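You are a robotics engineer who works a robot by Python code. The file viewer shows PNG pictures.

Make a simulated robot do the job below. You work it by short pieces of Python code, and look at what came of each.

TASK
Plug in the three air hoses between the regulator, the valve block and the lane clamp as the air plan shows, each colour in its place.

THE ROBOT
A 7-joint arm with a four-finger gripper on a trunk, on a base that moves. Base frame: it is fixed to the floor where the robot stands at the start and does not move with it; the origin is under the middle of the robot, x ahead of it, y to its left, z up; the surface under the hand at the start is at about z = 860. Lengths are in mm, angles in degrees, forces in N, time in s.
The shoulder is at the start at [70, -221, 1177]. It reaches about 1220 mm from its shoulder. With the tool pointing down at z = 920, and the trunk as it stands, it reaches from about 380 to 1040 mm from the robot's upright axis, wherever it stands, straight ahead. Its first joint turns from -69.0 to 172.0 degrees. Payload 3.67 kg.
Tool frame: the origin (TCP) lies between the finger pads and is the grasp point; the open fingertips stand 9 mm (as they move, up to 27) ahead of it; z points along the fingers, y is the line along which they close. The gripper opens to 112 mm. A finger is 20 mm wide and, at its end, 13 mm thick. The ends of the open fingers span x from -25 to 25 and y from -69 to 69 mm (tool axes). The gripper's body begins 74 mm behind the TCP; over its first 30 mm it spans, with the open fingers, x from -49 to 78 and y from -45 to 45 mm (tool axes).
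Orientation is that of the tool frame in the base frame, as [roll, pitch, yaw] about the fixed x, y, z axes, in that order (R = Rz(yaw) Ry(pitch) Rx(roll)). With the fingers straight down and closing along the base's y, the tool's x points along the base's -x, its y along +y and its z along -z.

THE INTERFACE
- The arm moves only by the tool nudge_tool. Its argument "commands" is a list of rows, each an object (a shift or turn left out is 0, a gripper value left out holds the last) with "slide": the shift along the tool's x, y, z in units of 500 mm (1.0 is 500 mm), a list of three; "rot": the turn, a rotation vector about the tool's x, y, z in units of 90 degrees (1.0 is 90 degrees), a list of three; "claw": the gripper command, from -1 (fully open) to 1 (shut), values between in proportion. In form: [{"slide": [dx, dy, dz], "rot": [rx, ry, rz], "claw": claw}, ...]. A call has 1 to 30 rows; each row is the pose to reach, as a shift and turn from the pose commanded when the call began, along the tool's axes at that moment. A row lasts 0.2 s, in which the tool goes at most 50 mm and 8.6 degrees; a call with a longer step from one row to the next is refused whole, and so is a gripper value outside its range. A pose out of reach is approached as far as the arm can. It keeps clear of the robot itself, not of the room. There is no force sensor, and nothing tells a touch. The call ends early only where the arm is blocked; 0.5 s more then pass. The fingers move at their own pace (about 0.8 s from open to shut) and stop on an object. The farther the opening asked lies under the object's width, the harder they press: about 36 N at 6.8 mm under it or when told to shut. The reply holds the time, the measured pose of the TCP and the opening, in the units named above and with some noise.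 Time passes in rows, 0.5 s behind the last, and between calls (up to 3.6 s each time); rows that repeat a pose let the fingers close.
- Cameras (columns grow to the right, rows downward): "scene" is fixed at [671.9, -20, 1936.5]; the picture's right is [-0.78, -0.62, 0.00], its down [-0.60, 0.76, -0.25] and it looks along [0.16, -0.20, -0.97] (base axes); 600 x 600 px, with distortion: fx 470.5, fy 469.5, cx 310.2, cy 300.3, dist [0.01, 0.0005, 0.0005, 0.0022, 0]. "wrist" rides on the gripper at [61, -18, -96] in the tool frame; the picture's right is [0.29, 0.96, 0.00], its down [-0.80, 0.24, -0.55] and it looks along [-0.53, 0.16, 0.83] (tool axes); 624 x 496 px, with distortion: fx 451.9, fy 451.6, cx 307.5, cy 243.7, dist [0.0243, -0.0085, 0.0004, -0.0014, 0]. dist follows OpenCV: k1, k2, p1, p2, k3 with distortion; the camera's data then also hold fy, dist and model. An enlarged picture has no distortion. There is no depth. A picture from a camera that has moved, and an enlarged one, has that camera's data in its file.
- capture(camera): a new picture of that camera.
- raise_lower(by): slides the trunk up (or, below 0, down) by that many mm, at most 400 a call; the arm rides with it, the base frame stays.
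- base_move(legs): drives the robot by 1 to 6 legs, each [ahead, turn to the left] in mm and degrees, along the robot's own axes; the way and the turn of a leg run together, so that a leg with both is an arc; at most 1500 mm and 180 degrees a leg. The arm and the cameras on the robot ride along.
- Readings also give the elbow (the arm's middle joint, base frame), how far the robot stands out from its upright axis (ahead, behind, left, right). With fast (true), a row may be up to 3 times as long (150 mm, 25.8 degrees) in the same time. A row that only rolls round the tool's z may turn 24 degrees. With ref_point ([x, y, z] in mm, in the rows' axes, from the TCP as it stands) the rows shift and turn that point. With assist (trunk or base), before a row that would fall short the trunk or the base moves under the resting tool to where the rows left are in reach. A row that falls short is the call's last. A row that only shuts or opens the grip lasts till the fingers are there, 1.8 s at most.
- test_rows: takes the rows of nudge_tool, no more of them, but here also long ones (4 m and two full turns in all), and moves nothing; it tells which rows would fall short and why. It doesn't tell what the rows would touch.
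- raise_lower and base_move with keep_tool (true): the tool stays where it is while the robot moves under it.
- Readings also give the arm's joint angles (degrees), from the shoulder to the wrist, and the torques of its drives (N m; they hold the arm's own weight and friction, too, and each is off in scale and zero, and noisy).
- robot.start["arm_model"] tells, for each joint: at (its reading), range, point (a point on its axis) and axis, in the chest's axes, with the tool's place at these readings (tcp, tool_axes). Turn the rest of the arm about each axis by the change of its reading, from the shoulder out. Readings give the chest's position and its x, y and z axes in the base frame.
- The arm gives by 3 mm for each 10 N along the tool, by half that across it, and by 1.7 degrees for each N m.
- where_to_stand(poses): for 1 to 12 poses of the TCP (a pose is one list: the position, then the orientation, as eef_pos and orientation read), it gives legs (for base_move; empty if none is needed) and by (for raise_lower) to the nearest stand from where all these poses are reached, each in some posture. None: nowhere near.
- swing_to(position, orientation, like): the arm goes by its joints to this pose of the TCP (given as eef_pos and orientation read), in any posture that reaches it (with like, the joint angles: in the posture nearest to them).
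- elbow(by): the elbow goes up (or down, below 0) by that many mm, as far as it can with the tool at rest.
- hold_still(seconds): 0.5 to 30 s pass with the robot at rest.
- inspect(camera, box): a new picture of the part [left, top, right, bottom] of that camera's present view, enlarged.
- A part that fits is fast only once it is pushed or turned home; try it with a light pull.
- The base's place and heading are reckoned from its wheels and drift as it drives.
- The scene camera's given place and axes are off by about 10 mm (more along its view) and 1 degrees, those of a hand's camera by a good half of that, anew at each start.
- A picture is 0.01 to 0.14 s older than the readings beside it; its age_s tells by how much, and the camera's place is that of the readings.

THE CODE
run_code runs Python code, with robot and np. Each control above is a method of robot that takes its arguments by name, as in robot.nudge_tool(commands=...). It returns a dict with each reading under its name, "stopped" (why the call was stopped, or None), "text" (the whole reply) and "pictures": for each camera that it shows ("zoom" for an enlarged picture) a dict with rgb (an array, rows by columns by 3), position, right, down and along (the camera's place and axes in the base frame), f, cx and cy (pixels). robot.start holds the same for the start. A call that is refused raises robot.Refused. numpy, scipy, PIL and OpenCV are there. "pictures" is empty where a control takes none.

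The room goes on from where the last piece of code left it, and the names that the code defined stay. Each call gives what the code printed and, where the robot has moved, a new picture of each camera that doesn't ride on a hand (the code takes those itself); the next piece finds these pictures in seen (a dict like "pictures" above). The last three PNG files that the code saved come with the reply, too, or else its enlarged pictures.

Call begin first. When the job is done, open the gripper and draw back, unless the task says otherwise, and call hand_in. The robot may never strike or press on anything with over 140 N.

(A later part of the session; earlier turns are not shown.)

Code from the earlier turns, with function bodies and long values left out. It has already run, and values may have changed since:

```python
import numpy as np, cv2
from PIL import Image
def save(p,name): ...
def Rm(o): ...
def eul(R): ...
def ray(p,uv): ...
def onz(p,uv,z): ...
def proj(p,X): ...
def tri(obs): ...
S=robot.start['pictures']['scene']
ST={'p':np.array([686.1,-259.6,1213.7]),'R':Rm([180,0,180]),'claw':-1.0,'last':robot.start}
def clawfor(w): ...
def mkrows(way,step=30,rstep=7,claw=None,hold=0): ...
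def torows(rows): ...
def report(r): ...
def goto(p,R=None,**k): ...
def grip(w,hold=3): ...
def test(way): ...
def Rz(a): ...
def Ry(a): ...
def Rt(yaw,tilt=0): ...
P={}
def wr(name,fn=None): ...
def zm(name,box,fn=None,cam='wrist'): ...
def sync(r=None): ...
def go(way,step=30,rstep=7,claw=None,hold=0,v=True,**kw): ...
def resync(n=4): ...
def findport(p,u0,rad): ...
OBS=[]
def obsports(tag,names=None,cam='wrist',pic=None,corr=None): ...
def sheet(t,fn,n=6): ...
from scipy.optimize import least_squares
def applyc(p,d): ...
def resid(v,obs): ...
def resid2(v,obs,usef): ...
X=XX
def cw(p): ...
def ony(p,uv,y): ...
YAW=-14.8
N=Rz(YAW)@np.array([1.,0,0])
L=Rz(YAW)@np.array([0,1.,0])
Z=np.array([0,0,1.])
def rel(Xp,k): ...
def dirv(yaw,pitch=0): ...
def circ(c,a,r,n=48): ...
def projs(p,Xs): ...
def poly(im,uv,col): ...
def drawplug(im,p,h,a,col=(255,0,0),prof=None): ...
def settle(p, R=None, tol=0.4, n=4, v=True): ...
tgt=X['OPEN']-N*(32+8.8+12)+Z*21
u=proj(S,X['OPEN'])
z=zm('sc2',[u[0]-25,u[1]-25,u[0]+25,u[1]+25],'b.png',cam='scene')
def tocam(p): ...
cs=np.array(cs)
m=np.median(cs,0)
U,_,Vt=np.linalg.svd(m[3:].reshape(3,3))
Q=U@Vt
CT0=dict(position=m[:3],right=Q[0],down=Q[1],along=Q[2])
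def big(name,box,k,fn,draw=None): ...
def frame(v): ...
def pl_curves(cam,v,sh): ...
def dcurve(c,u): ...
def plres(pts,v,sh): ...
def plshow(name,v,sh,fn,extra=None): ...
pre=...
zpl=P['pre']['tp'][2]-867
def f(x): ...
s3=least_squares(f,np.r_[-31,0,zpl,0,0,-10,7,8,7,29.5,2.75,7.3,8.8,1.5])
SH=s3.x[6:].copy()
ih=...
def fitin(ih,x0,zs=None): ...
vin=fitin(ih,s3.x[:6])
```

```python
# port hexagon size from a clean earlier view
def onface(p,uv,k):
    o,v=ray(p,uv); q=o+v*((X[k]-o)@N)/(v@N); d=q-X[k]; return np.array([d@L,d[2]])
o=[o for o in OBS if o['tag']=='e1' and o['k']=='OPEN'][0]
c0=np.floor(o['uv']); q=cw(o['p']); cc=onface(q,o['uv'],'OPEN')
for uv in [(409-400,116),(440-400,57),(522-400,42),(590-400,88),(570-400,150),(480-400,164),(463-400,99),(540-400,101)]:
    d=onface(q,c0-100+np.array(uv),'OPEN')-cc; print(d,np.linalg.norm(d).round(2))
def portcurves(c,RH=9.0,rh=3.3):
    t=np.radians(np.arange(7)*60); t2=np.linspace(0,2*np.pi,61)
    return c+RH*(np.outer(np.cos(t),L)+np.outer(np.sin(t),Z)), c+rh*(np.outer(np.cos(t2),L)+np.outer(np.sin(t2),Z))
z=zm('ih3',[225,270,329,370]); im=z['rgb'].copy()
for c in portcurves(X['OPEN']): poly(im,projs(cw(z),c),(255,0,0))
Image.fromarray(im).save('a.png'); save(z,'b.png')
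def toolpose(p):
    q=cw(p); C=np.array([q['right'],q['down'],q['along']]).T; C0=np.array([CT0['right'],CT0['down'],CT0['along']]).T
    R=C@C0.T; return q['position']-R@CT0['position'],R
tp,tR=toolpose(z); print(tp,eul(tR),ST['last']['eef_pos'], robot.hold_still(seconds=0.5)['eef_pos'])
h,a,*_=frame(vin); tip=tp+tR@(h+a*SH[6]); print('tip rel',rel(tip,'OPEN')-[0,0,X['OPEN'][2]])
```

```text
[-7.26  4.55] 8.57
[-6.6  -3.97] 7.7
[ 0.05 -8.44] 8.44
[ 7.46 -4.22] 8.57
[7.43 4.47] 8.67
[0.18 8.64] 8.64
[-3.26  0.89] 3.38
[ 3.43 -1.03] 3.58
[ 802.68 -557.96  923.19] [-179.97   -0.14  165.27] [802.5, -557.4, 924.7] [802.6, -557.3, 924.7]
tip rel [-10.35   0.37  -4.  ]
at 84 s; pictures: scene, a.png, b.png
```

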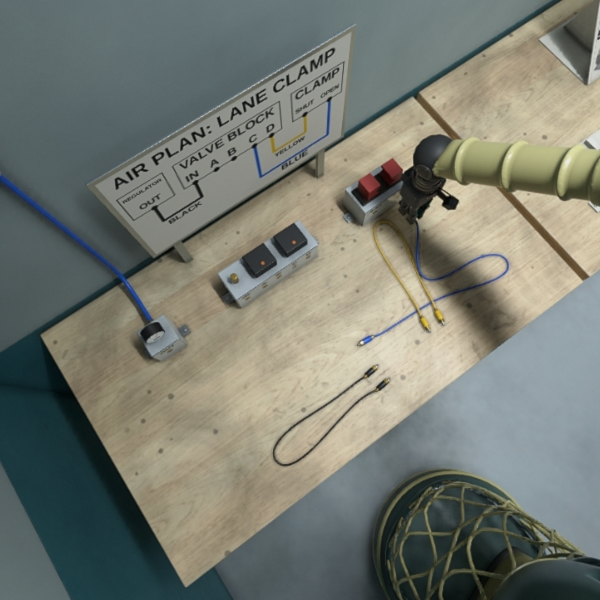

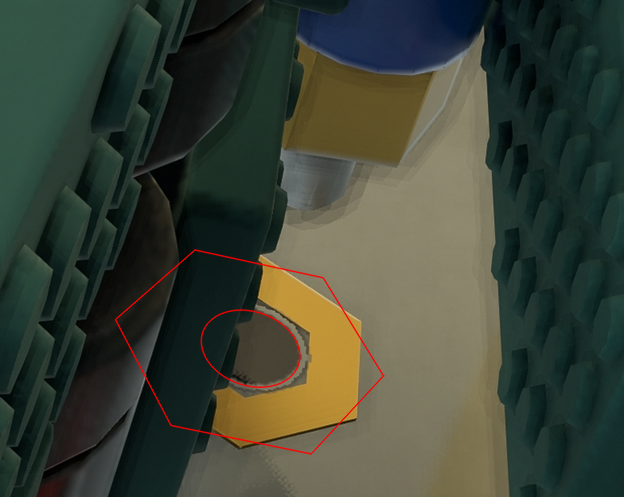

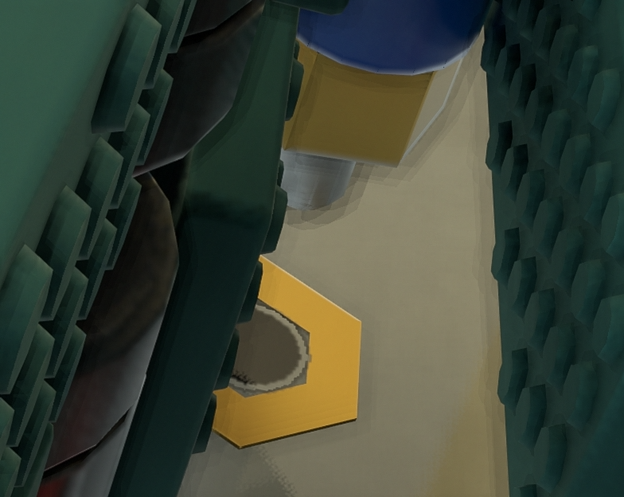

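```python
from scipy.ndimage import map_coordinates
def portcurves(c,RH=8.6,rh=3.4):
    t=np.radians(np.arange(7)*60+30); t2=np.linspace(0,2*np.pi,61)
    return c+RH*(np.outer(np.cos(t),L)+np.outer(np.sin(t),Z)), c+rh*(np.outer(np.cos(t2),L)+np.outer(np.sin(t2),Z))
def portfit(z,k,c0=None):
    cam=cw(z); im=cv2.GaussianBlur(z['rgb'].astype(np.float32),(0,0),0.8)
    og=(im[...,0]-im[...,2])/(im[...,0]+im[...,2]+20)
    c=X[k].copy() if c0 is None else c0.copy(); cs=c.copy()
    for it,rg in enumerate((40,15,6)):
        V=projs(cam,portcurves(c)[0]); cen=proj(cam,c); E=[]
        for i in range(6):
            A,B=V[i],V[i+1]; n=np.array([(B-A)[1],-(B-A)[0]]); n/=np.linalg.norm(n)
            if n@(A-cen)<0: n=-n
            for t in np.linspace(.1,.9,14):
                q=A+(B-A)*t; ss=np.arange(-rg,rg+.1,.5); pp=q+np.outer(ss,n)
                val=map_coordinates(og,[pp[:,1],pp[:,0]],order=1,mode='nearest'); br=map_coordinates(im[...,0],[pp[:,1],pp[:,0]],order=1,mode='nearest')
                g=val[:-6]-val[6:]; j=np.argmax(g)
                if g[j]>0.12 and val[j]>0.3 and br[min(j+12,len(br)-1)]>70 and val[j+6]>-0.02: E.append((i,pp[j+3]))
        if len(E)<10: return None,E
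        def f(x):
            V=projs(cam,portcurves(x)[0]); out=[]
            for i,q in E:
                d=V[i+1]-V[i]; out.append((d[0]*(q-V[i])[1]-d[1]*(q-V[i])[0])/np.linalg.norm(d))
            return np.r_[out,(x-cs)/(0.3 if it<2 else 0.15)*0.3*np.ones(3)]
        def f2(y):
            v=(cs-cam['position']);v/=np.linalg.norm(v); e1=np.cross(v,Z);e1/=np.linalg.norm(e1);e2=np.cross(v,e1)
            return cs+e1*y[0]+e2*y[1]
        s_=least_squares(lambda y:f(f2(y))[:-3],[0,0],loss='cauchy',f_scale=2.0); c=f2(s_.x)
    return c,E
LOG=[]
def look(k,fn='a.png',box=[225,255,329,355],show=True):
    z=zm('lk',box); c,E=portfit(z,k); tp,tR=toolpose(z); h,a,*_=frame(vin)
    im=z['rgb'].copy()
    rd=np.array(ST['last']['eef_pos'])
    if c is not None:
        for cc in portcurves(c): poly(im,projs(cw(z),cc),(255,0,0))
        for i,q in E: cv2.circle(im,(int(q[0]),int(q[1])),1,(0,0,255),-1)
        # tool position consistent with the image; along the view take the mean of both readings
        v=c-cw(z)['position']; v/=np.linalg.norm(v)
        tpe=tp+(X[k]-c)+v*((rd-tp)@v)/2
    else: tpe=(tp+rd)/2
    C=pl_curves(tocam(z),vin,SH)
    for kk in ('tip','arc','E2','stemR'): poly(im,C[kk],(0,255,0))
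    tip=tpe+tR@(h+a*SH[6]); d=tip-X[k]; fr=lambda d: np.array([d@N,d@L,d[2]])
    LOG.append((k,ST['p'].copy(),tpe,tp,rd))
    print('tip',fr(d),'| bias',fr(tpe-ST['p']),'cam',fr(tp-ST['p']),'read',fr(rd-ST['p']),'nE',len(E),'ori',ST['last']['orientation'],'tq',ST['last']['joint torques'])
    if fn: Image.fromarray(im).save(fn)
    return tpe-ST['p'],im
BI,_=look('OPEN')
def tcpfor(k,s_,l=0,dz=0,R=None):
    h,a,*_=frame(vin); return X[k]+N*s_+L*l+Z*dz-R@(h+a*SH[6])-BI
RI=Rt(YAW-0.15,2)
bs=[]
for s_ in (-10,-7,-4):
    goto(tcpfor('OPEN',s_,R=RI),RI,hold=2,v=False); b,_=look('OPEN','b.png'); bs.append(b)
```

```text
tip [-10.72   0.59  -3.51] | bias [ 2.22 -1.12 -0.06] cam [ 2.65 -1.22 -0.55] read [ 2.26 -0.84  0.95] nE 29 ori [180.0, 0.0, 165.3] tq [39.45, -22.25, 3.04, -11.94, -0.44, 0.43, 0.09]
tip [-8.67  0.06 -0.12] | bias [ 3.56 -1.28 -0.16] cam [ 3.39 -0.47 -0.94] read [ 3.2  -1.21  0.2 ] nE 43 ori [179.9, 2.0, 165.3] tq [39.14, -22.33, 3.2, -12.85, -0.3, 0.2, 0.0]
tip [-7.78 -0.75  0.54] | bias [ 1.42 -2.08  0.45] cam [ 2.17 -1.73  0.93] read [ 1.18 -1.78  0.6 ] nE 42 ori [179.9, 2.0, 165.3] tq [39.54, -22.74, 2.85, -11.83, -0.48, 0.37, 0.05]
tip [-4.67 -1.1   0.21] | bias [ 1.53 -2.37  0.12] cam [ 2.53 -1.49  1.42] read [ 0.83 -2.42 -0.8 ] nE 40 ori [179.9, 2.0, 165.3] tq [39.64, -23.67, 2.66, -12.11, -0.45, 0.39, 0.07]
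at 87 s; pictures: scene, a.png, b.png
```

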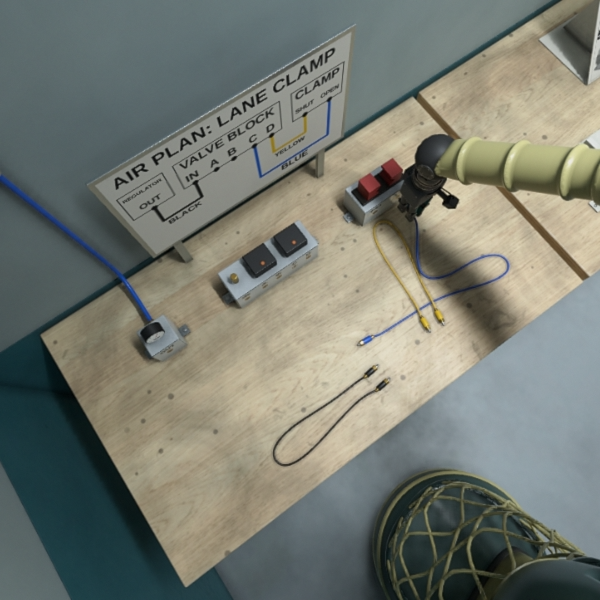

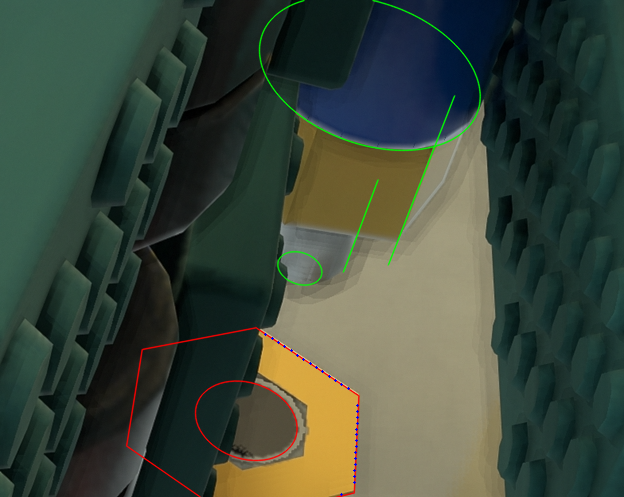

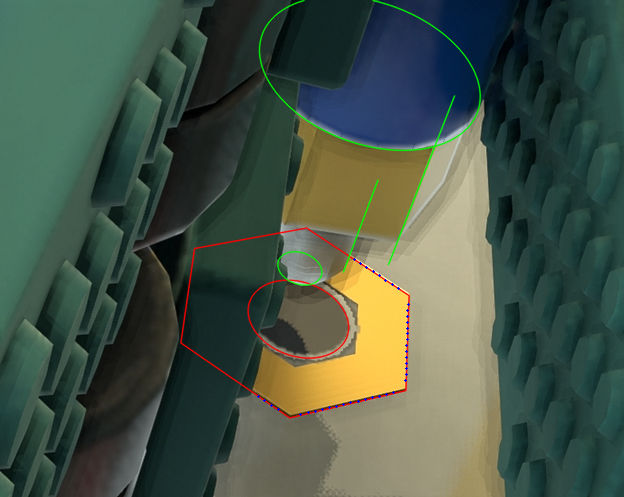

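```python
BI=bs[-1].copy(); ims=[]
for s_ in (-2,1,4):
    goto(tcpfor('OPEN',s_,R=RI),RI,hold=2,v=False); b,im=look('OPEN',None); ims.append(im)
    if s_<0: BI=BI+L*((b-BI)@L)*0.7
Image.fromarray(np.hstack(ims)).save('a.png')
```

```text
tip [-2.66  0.68  0.74] | bias [ 0.85 -1.78  0.79] cam [ 0.66 -2.23  1.41] read [ 1.58 -1.01  0.78] nE 34 ori [179.9, 2.0, 165.3] tq [39.46, -22.33, 2.4, -11.86, -0.43, 0.34, 0.02]
tip [-0.2  -0.26  1.41] | bias [ 0.33 -2.25  1.51] cam [ 0.39 -1.87  1.57] read [ 0.32 -1.69  1.68] nE 21 ori [180.0, 2.0, 165.0] tq [38.19, -23.82, 3.29, -12.24, -0.23, 0.95, -0.07]
tip [ 1.6  -0.16  0.97] | bias [-0.81 -2.16  1.19] cam [-0.48 -1.7   1.85] read [-0.47 -1.83  1.28] nE 30 ori [180.0, 1.9, 165.1] tq [39.08, -23.42, 3.26, -14.15, -0.45, 2.02, 0.02]
at 89 s; pictures: scene, a.png
```

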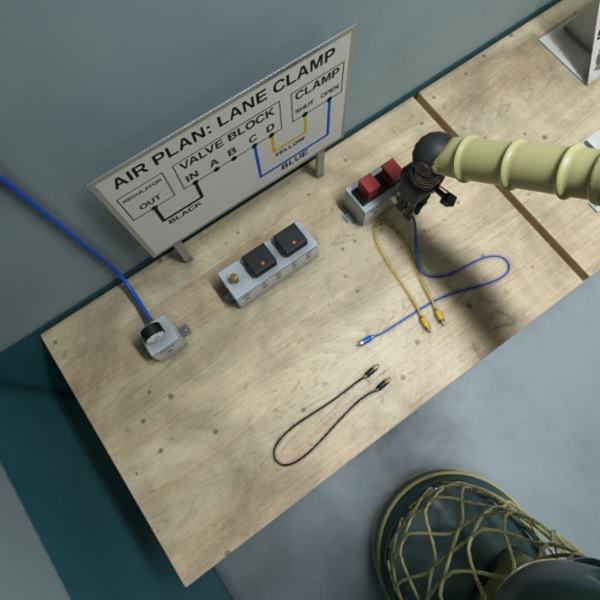

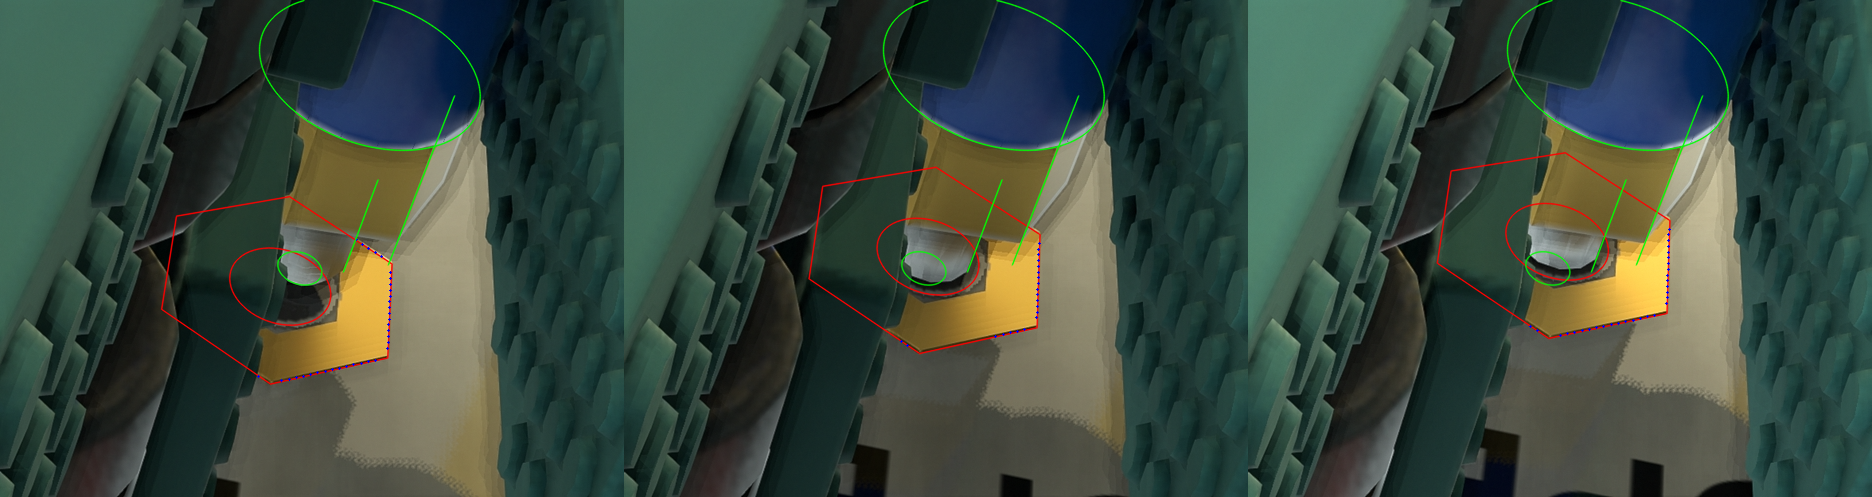

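```python
ims=[]
for s_ in (6.5,9,11.5):
    goto(tcpfor('OPEN',s_,R=RI),RI,hold=2,v=False); b,im=look('OPEN',None); ims.append(im)
    if ST['last']['joint torques'][5]>6: break
Image.fromarray(np.hstack(ims)).save('a.png')
```

```text
tip [ 2.89 -0.23  1.28] | bias [-1.97 -2.27  1.62] cam [-1.48 -3.1   2.  ] read [-1.96 -1.36  1.68] nE 29 ori [179.9, 1.7, 165.2] tq [40.76, -23.27, 3.58, -15.45, -0.71, 2.8, 0.0]
tip [ 5.38 -0.44  2.09] | bias [-1.97 -2.42  2.41] cam [-2.01 -3.15  1.81] read [-2.19 -0.55  2.98] nE 18 ori [179.9, 1.7, 165.1] tq [40.55, -24.06, 3.86, -15.98, -0.71, 2.91, -0.09]
tip [ 8.18 -0.18  1.15] | bias [-1.64 -2.28  1.56] cam [-0.46 -1.37  2.41] read [-1.37 -2.16  2.08] nE 17 ori [179.9, 1.6, 165.2] tq [40.92, -22.71, 3.91, -16.49, -0.9, 3.23, 0.01]
at 91 s; pictures: scene, a.png
```

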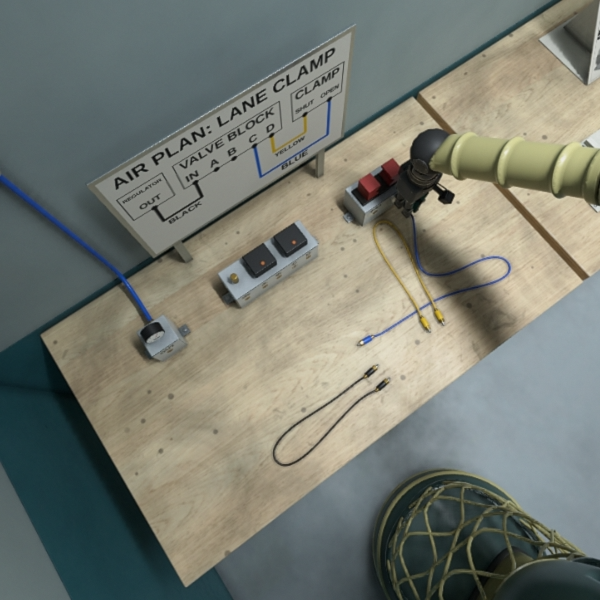

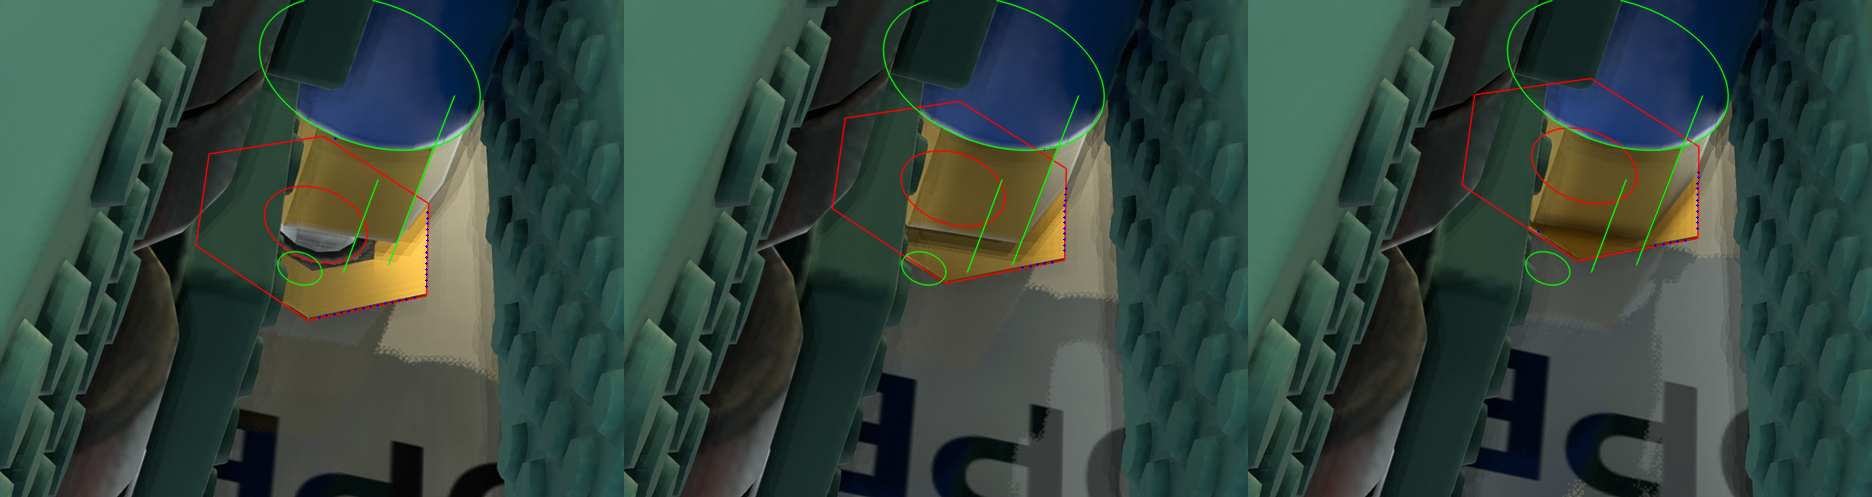

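```python
ims=[]
for s_ in (13,14.5,16):
    goto(tcpfor('OPEN',s_,R=RI),RI,hold=2,v=False); b,im=look('OPEN',None); ims.append(im)
    if ST['last']['joint torques'][5]>6: break
Image.fromarray(np.hstack(ims)).save('a.png')
```

```text
tip [ 8.08 -0.23  1.24] | bias [-3.18 -2.27  1.76] cam [-2.57 -1.69  2.33] read [-2.8  -2.03  2.18] nE 28 ori [179.9, 1.4, 165.2] tq [40.78, -24.01, 4.69, -18.52, -0.96, 4.88, -0.1]
tip [ 8.07 -0.23  1.27] | bias [-4.65 -2.29  1.87] cam [-4.04 -1.74  2.4 ] read [-4.3  -2.03  2.28] nE 22 ori [179.9, 1.3, 165.2] tq [41.39, -24.35, 4.71, -19.25, -0.99, 5.7, -0.06]
tip [ 8.12 -0.22  1.19] | bias [-6.02 -2.25  1.94] cam [-6.04 -2.39  1.76] read [-5.68 -2.1   2.38] nE 29 ori [-179.9, 1.2, 165.2] tq [42.4, -25.3, 5.14, -20.42, -1.32, 6.68, -0.09]
at 93 s; pictures: scene, a.png
```

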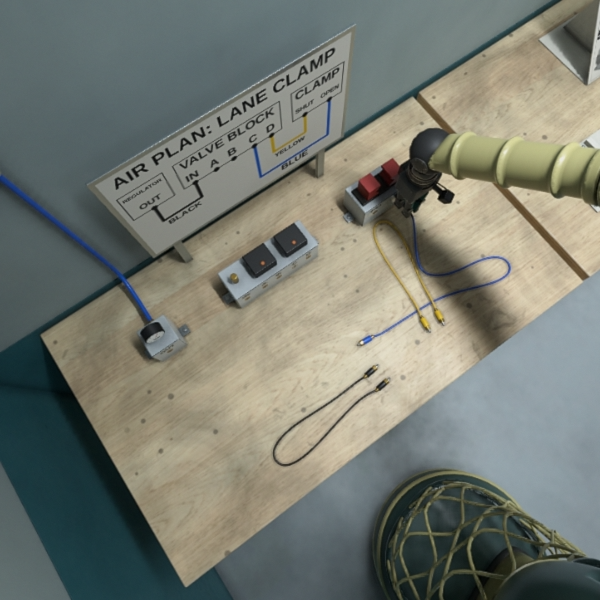

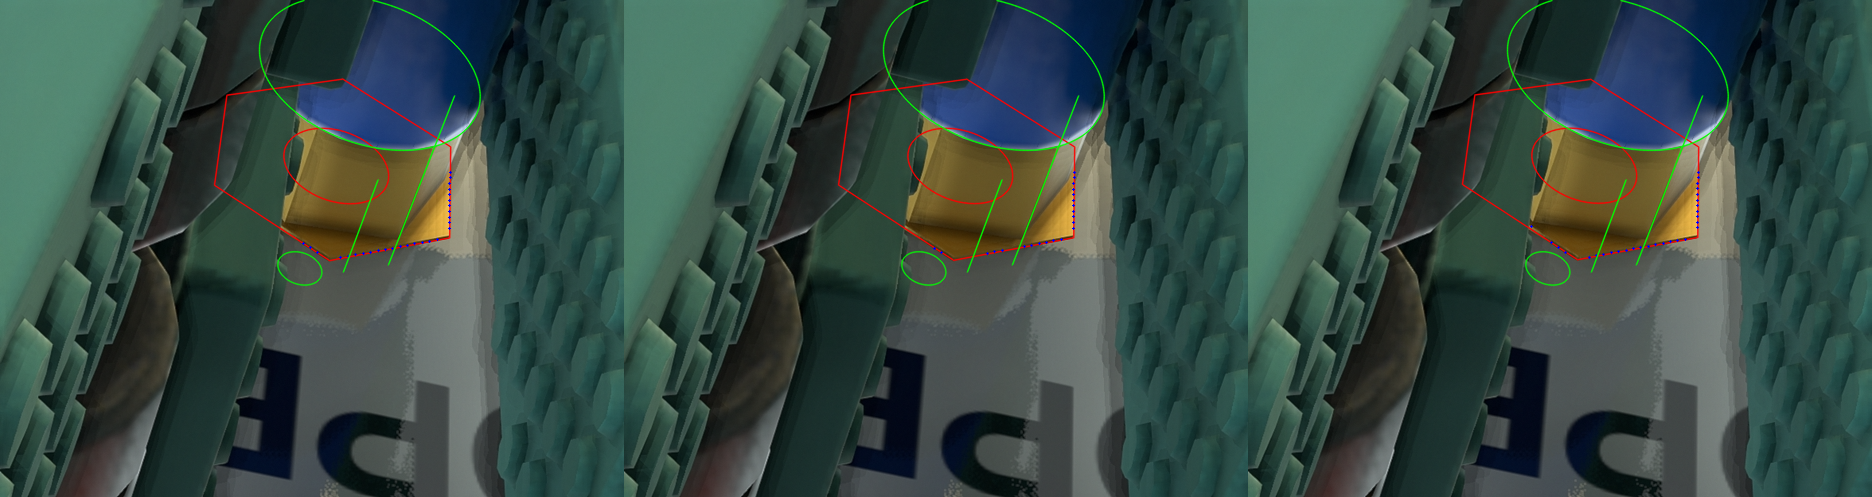

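```python
ims=[]
for s_ in (9,6.5,4.5):
    goto(tcpfor('OPEN',s_,R=RI),RI,hold=2,v=False); b,im=look('OPEN',None); ims.append(im)
Image.fromarray(np.hstack(ims)).save('a.png')
```

```text
tip [ 7.87 -0.28  1.5 ] | bias [ 0.43 -2.18  1.66] cam [-0.05 -2.22  1.53] read [ 0.98 -1.99  1.88] nE 29 ori [179.9, 1.9, 165.1] tq [38.8, -23.15, 3.99, -14.03, -0.29, 1.87, -0.19]
tip [ 8.21 -0.15  1.06] | bias [ 3.18 -2.01  1.05] cam [ 4.73 -2.7   1.7 ] read [ 3.29 -2.04  1.68] nE 29 ori [-180.0, 2.1, 165.1] tq [38.07, -22.15, 2.5, -10.11, -0.02, -0.4, -0.13]
tip [ 8.25 -0.11  1.  ] | bias [ 5.08 -2.18  0.7 ] cam [ 5.32 -1.47  0.97] read [ 5.14 -1.87  0.88] nE 16 ori [-180.0, 2.5, 165.1] tq [37.27, -22.12, 2.29, -8.93, 0.27, -1.68, -0.09]
at 95 s; pictures: scene, a.png
```

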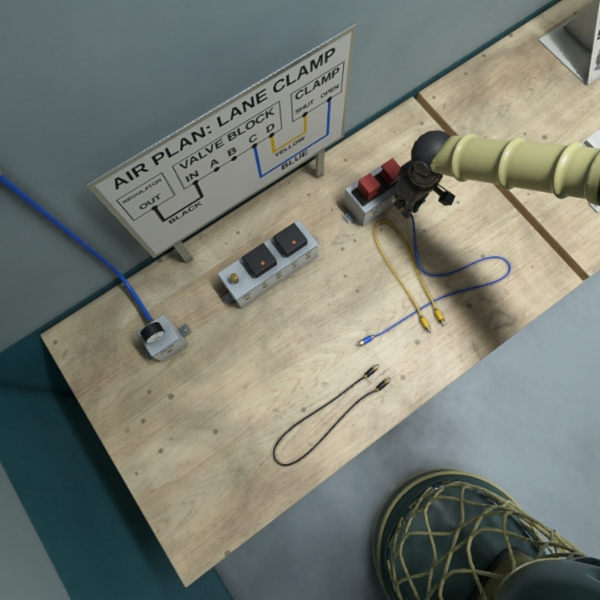

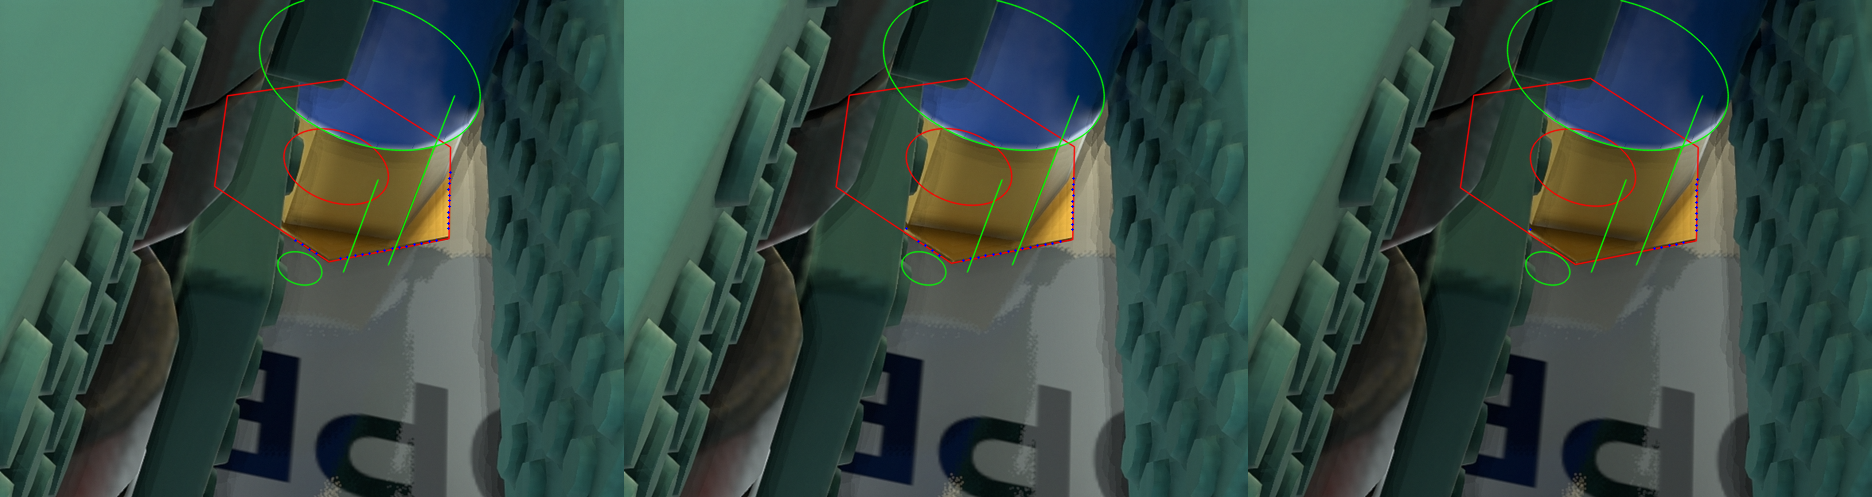

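```python
goto(tcpfor('OPEN',7.8,R=RI),RI,hold=1)
grip(30,hold=2)
z=zm('rel',[220,170,380,340],'a.png')
go([(ST['p']+Z*30-N*3,RI),(ST['p']+Z*100-N*40,Rt(YAW))],step=15)
goto([640,-440,1050],Rt(YAW),claw=clawfor(90))
wr('w','b.png')
zm('sc',[330,160,530,360],'c.png',cam='scene')
```

```text
t 95.4 pos [819.8, -562.7, 926.6] ori [179.9, 2.3, 165.1] w 14.0 err [ 1.4  -2.38  1.08] [ 0.02 -0.32  0.05] stop None
t 96.4 pos [819.8, -562.2, 925.9] ori [179.9, 2.1, 165.2] w 29.7 err [ 1.4  -1.88  0.38] [ 0.07 -0.12  0.15] stop None
t 98.7 pos [782.1, -552.6, 1023.9] ori [-180.0, 0.3, 165.2] w 29.7 err [ 2.37 -2.5  -1.62] [-0.08 -0.29  0.  ] stop None
t 100.3 pos [642.0, -443.3, 1053.2] ori [-179.8, 0.5, 165.1] w 89.6 err [ 2.  -3.3  3.2] [-0.32 -0.43 -0.1 ] stop None
at 100 s; pictures: scene, a.png, b.png, c.png
```

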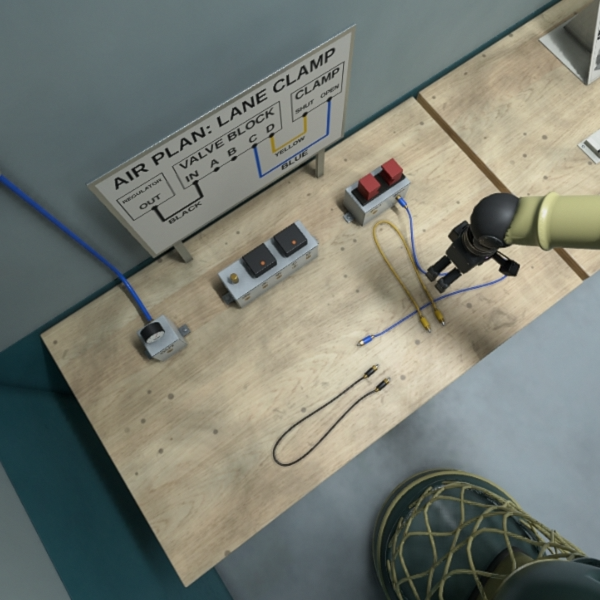

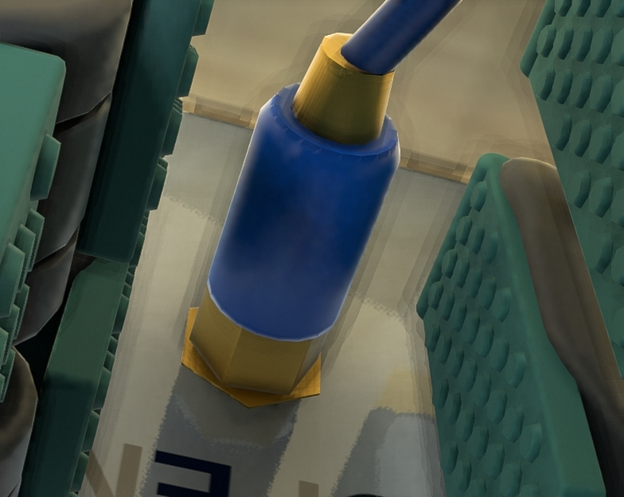

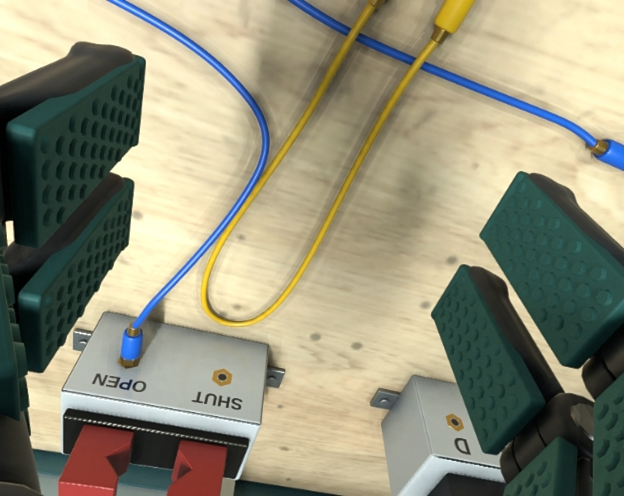

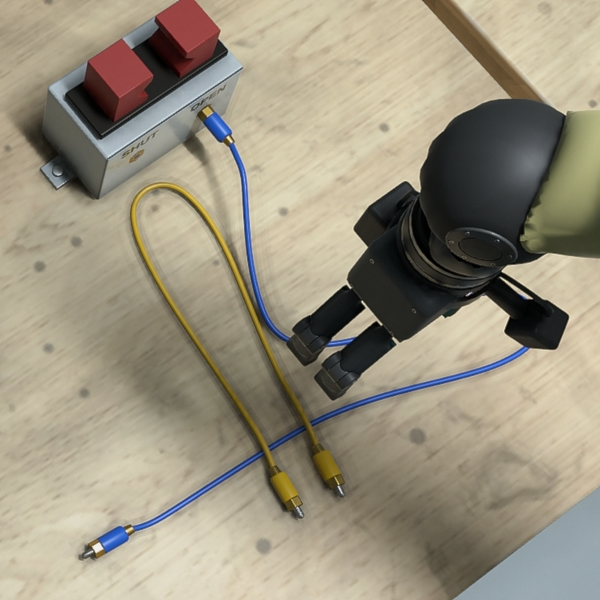

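```python
goto([570,-400,1000],Rt(YAW),claw=clawfor(112))
p=wr('y0','a.png'); print(ST['last']['joint angles'])
u=proj(cw(p),[600,-360,867]); zm('y0z',[u[0]-110,u[1]-85,u[0]+110,u[1]+85],'b.png')
for pos,seq in (([612,-350],[60,120,158]),([598,-390],[-80,-140,-202]),([598,-390],[60,120,158])):
    way=[([pos[0],pos[1],1000],Rt(y)) for y in seq]+[([pos[0],pos[1],888],Rt(seq[-1]))]
    rows=[]
    for pp,R in way:
        y=np.degrees(np.arctan2(-R[1,0],-R[0,0]))
    rows=[dict(slide=(ST['R'].T@(np.array(pp)-ST['p'])/500).tolist(),rot=[0,0,-(y-YAW)/90],claw=-1) for (pp,R),y in zip(way,seq+[seq[-1]])]
    print(pos,seq,robot.test_rows(commands=rows)['text'])
```

```text
t 101.5 pos [570.3, -402.8, 999.5] ori [-180.0, 0.5, 165.5] w 111.6 err [ 0.3 -2.8 -0.5] [-0.13 -0.48  0.3 ] stop None
[159.5, 31.2, -5.3, 124.4, -46.2, -38.7, 36.1]
[612, -350] [60, 120, 158] every row is in reach
[598, -390] [-80, -140, -202] every row is in reach
[598, -390] [60, 120, 158] every row is in reach
at 101 s; pictures: scene, a.png, b.png
```

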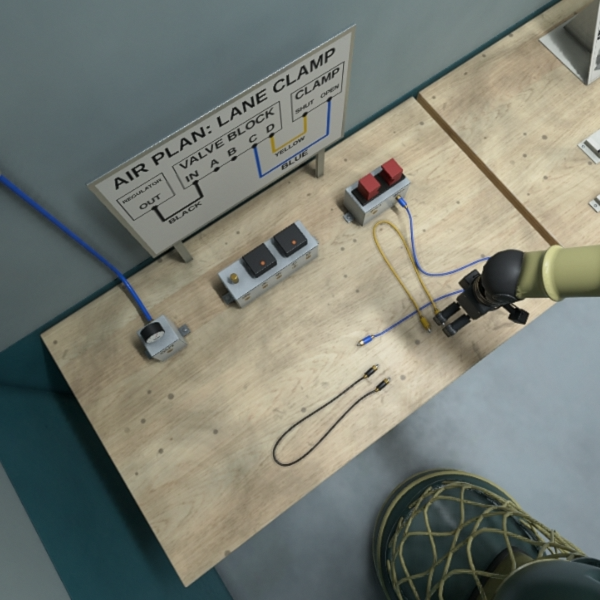

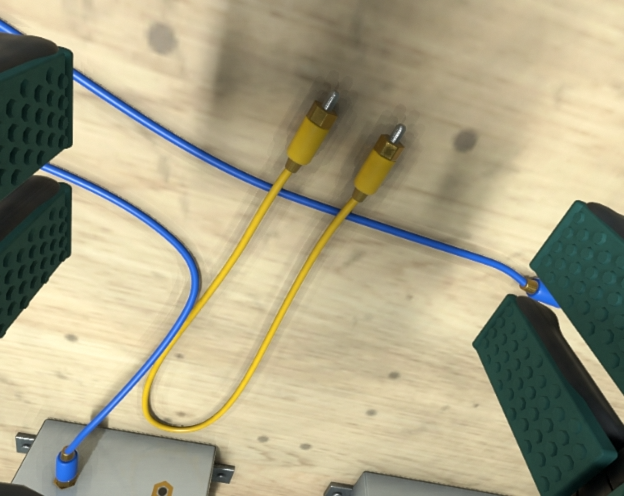

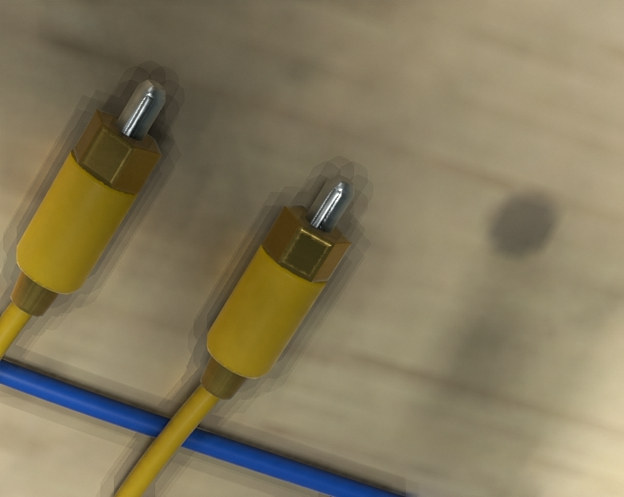

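```python
def plugfrom(p,utip,urear):
    c=cw(p); t=onz(c,utip,867); b=onz(c,urear,867); d=t-b; yaw=np.degrees(np.arctan2(d[1],d[0])); a=dirv(yaw)
    h=((t-a*9)+(b+a*38))/2; print('len',np.linalg.norm(d).round(1),'h',h,'yaw',yaw.round(1)); return h,yaw
def bias(n=1):
    return np.array(ST['last']['eef_pos'])-ST['p']
def hover(h,yaw,via=(),zz=910,fn='a.png'):
    a=dirv(yaw); tcp=h-32*a
    go(list(via)+[([tcp[0],tcp[1],950],Rt(yaw))],claw=clawfor(28),v=False)
    b0=bias(); tcp[2]=zz
    goto(tcp-b0*[1,1,0],step=15,hold=1)
    p=wr('hv'); u=proj(cw(p),h-12*a)
    z=zm('hvz',[u[0]-100,u[1]-85,u[0]+100,u[1]+75]); Image.fromarray(np.hstack([p['rgb'],drawplug(z['rgb'].copy(),cw(z),h,a)[:496]])).save(fn)
    tp,tR=toolpose(z); print('cam tcp',tp,'read',ST['last']['eef_pos'],'want',tcp,ST['last']['joint angles'])
h,yaw=plugfrom(P['b2'],(403,162),(291,118))
hover(h,yaw,via=[([660,-300,990],Rt(30))])
```

```text
len 45.2 h [ 699.08 -228.35  867.  ] yaw 69.8
t 105.9 pos [687.5, -259.2, 910.5] ori [-179.8, 0.0, -110.2] w 28.0 err [-0.6  -1.65  0.5 ] [-0.07 -0.19  0.05] stop None
cam tcp [ 688.8  -258.65  909.64] read [687.5, -259.2, 910.5] want [ 688.   -258.38  910.  ] [133.0, 32.9, 23.5, 112.0, -62.2, -45.6, -23.8]
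at 106 s; pictures: scene, a.png
```

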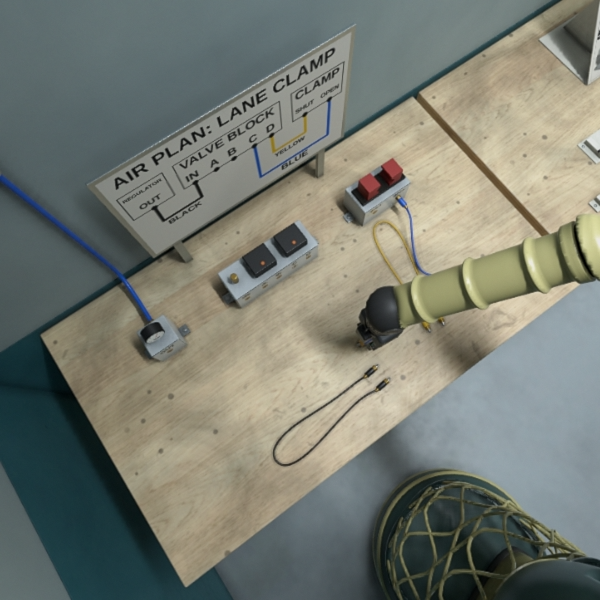

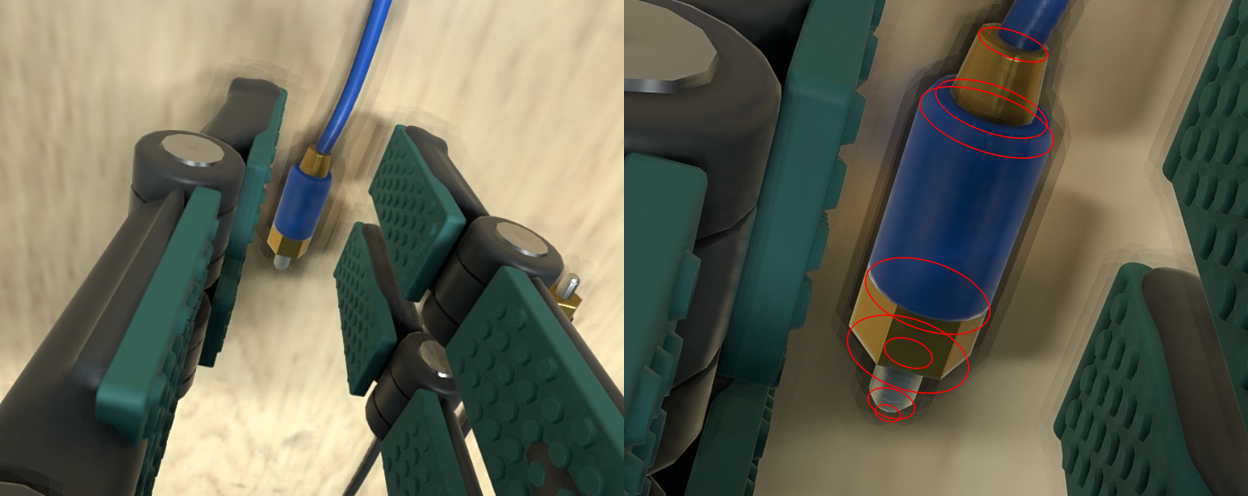

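```python
def grasp(h,yaw,zt=888,back=32):
    a=dirv(yaw); tcp=h-back*a; tcp[2]=zt
    b=((toolpose(P['hvz'])[0]+np.array(ST['last']['eef_pos']))/2-ST['p'])
    goto(tcp-b,step=11,hold=1)
    zm('pre2',[220,170,380,340])
    r=grip(0,hold=4)
    zm('post2',[220,170,380,340])
    r=goto(ST['p']+Z*35,step=15,hold=1)
    zm('lift2',[220,170,380,340])
    Image.fromarray(np.hstack([P[k]['rgb'] for k in ('pre2','post2','lift2')])).save('a.png')
grasp(h,yaw)
assert 12.5<ST['last']['gripper_width']<15.5
go([([760,-235,930],Rt(40)),([820,-240,930],Rt(5)),(X['C']-N*62+Z*23,Rt(YAW,1))],step=20,rstep=5,hold=1)
z=zm('ih2',[235,245,339,345],'b.png'); big('ih2',[200,120,460,360],4,'b.png')
z=zm('ih1',[240,190,370,340],'c.png')
```

```text
t 107.1 pos [689.2, -260.3, 888.2] ori [-179.8, 0.0, -110.2] w 28.0 err [ 1.24 -3.3   0.27] [-0.07 -0.19  0.05] stop None
t 108.4 pos [689.5, -260.7, 888.7] ori [-179.8, 0.0, -110.2] w 14.1 err [ 1.54 -3.7   0.77] [-0.07 -0.19  0.05] stop None
t 109.4 pos [687.9, -260.5, 923.8] ori [-179.7, 0.0, -110.2] w 14.1 err [-0.06 -3.5   0.87] [-0.1  -0.28  0.05] stop None
t 113.6 pos [871.9, -256.9, 929.2] ori [180.0, 1.2, 165.4] w 14.1 err [ 0.23 -1.59  1.17] [-0.05 -0.19  0.2 ] stop None
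at 114 s; pictures: scene, a.png, b.png, c.png
```

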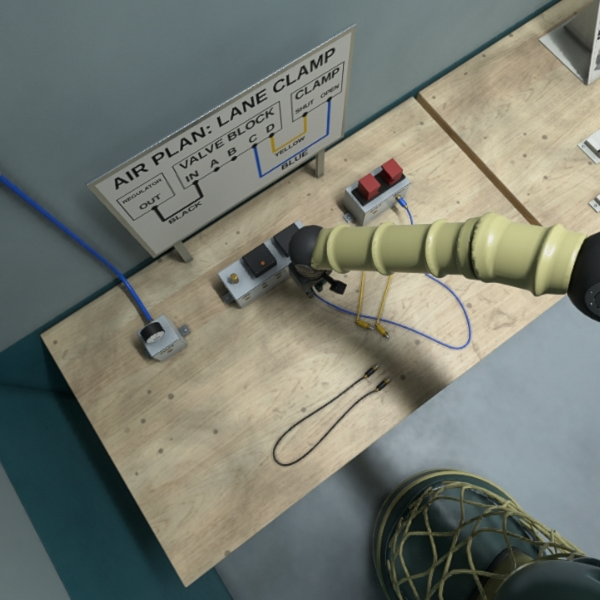

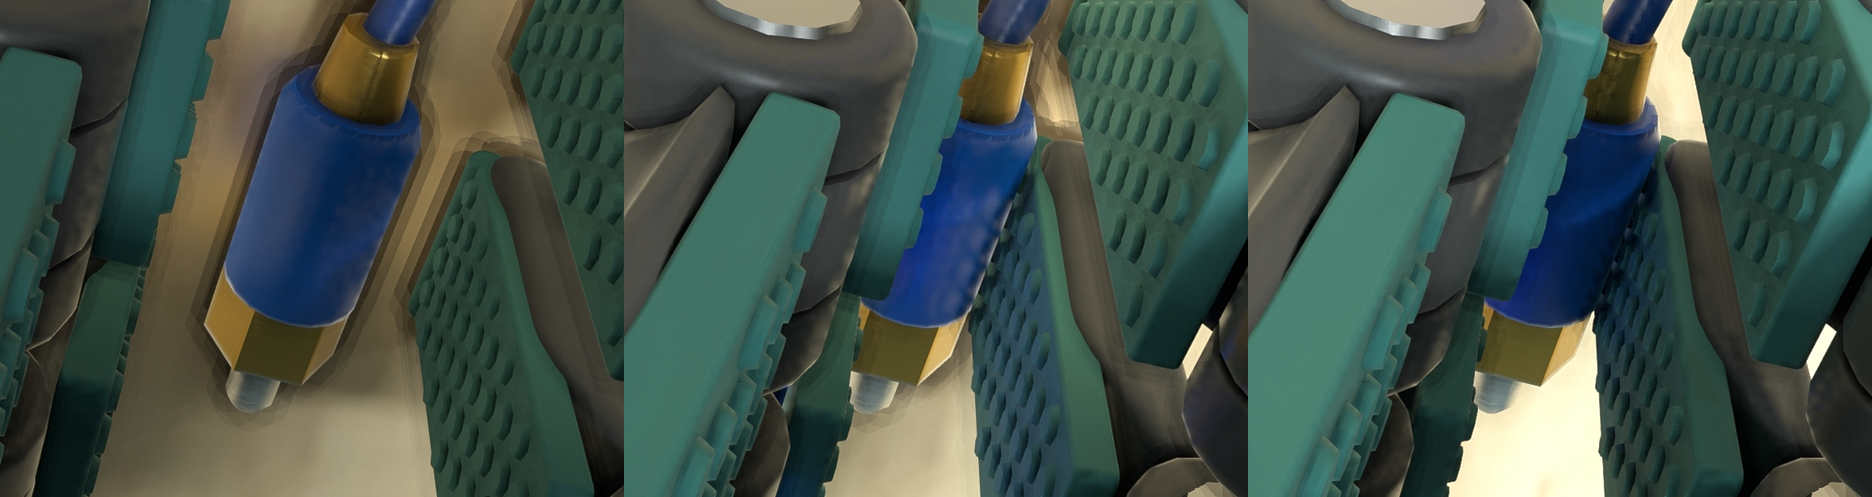

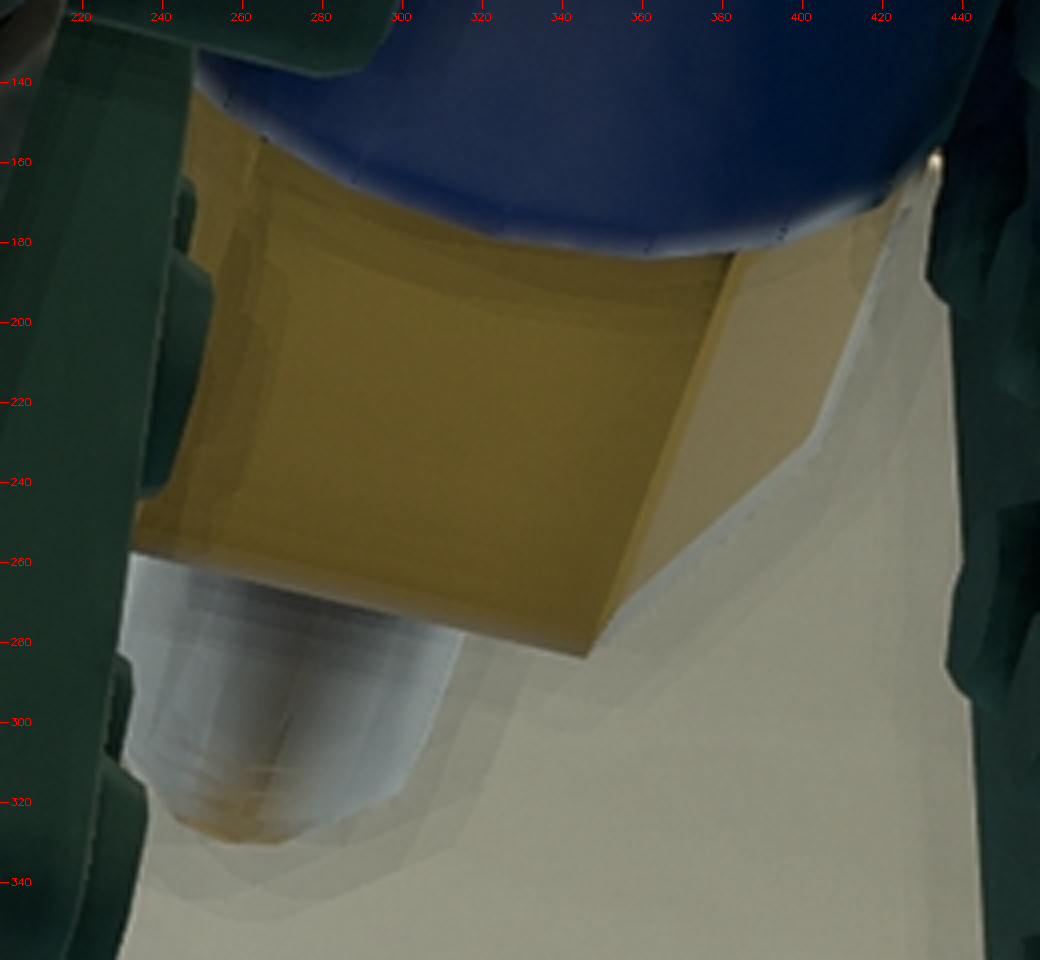

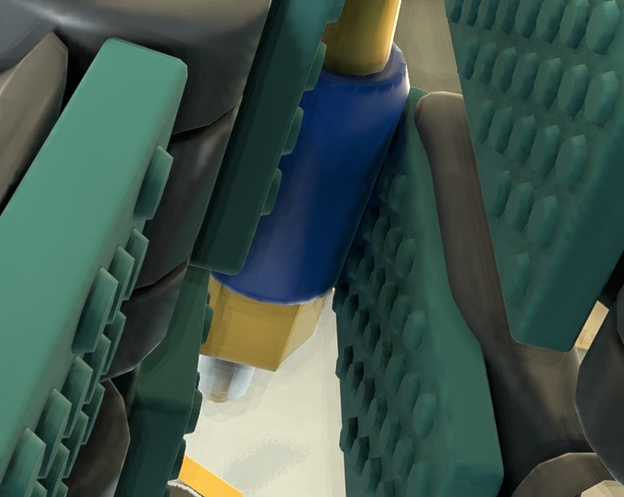

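```python
ih={'ih2':dict(V2=[(346,284)],V3=[(403,232)],V1=[(231,257)],E1=[(265,155)],E2=[(384,184)],E3=[(426,168)],arc=[(248,140),(257,147),(288,166),(325,179),(362,184),(395,180),(421,169)],stemR=[(316,278),(300,317)],tip=[(256,330),(268,330)])}
vin=fitin(ih,vin); plshow('ih1',vin,SH,'b.png')
def approach(k,dz=0.5,steps=(-10,-6,-3),tilt=None):
    global BI,RI
    RI=Rt(YAW-0.15-vin[3],float(np.clip(-vin[4],-2,4)) if tilt is None else tilt)
    BI=bias(); ims=[]; bs=[]
    for s_ in steps:
        goto(tcpfor(k,s_,dz=dz,R=RI),RI,step=10,hold=2,v=False); b,im=look(k,None); ims.append(im); bs.append(b)
        BI=b if len(bs)==1 else 0.65*b+0.35*BI
    Image.fromarray(np.hstack(ims)).save('a.png')
approach('C')
```

```text
pose [-30.55   0.39  21.39  -0.05   0.32  -0.78] sd [0.48 0.12 0.57 0.16 0.24 0.34] rms 0.6847878746711454 tip [-39.86   0.38  21.34]
tip [-8.88 -0.06 -0.38] | bias [ 1.59 -1.73  0.  ] cam [ 2.49 -1.59  0.  ] read [ 0.94 -1.66  0.28] nE 45 ori [-179.8, 0.1, 165.4] tq [46.61, -7.16, 2.08, -12.8, -0.39, 0.36, 0.11]
tip [-7.15  0.49  1.47] | bias [ 0.35 -1.3   0.81] cam [ 0.65 -1.77  1.61] read [ 0.08 -1.54 -0.09] nE 37 ori [-179.8, 0.1, 165.4] tq [47.18, -6.47, 1.84, -12.78, -0.43, 0.48, 0.05]
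tip [-2.7   0.59  0.51] | bias [ 0.96 -0.98  0.31] cam [ 0.69 -1.36  0.04] read [ 1.21 -0.78  0.54] nE 35 ori [-179.8, 0.0, 165.4] tq [47.01, -7.22, 1.72, -12.89, -0.41, 0.36, 0.1]
at 117 s; pictures: scene, b.png, a.png
```

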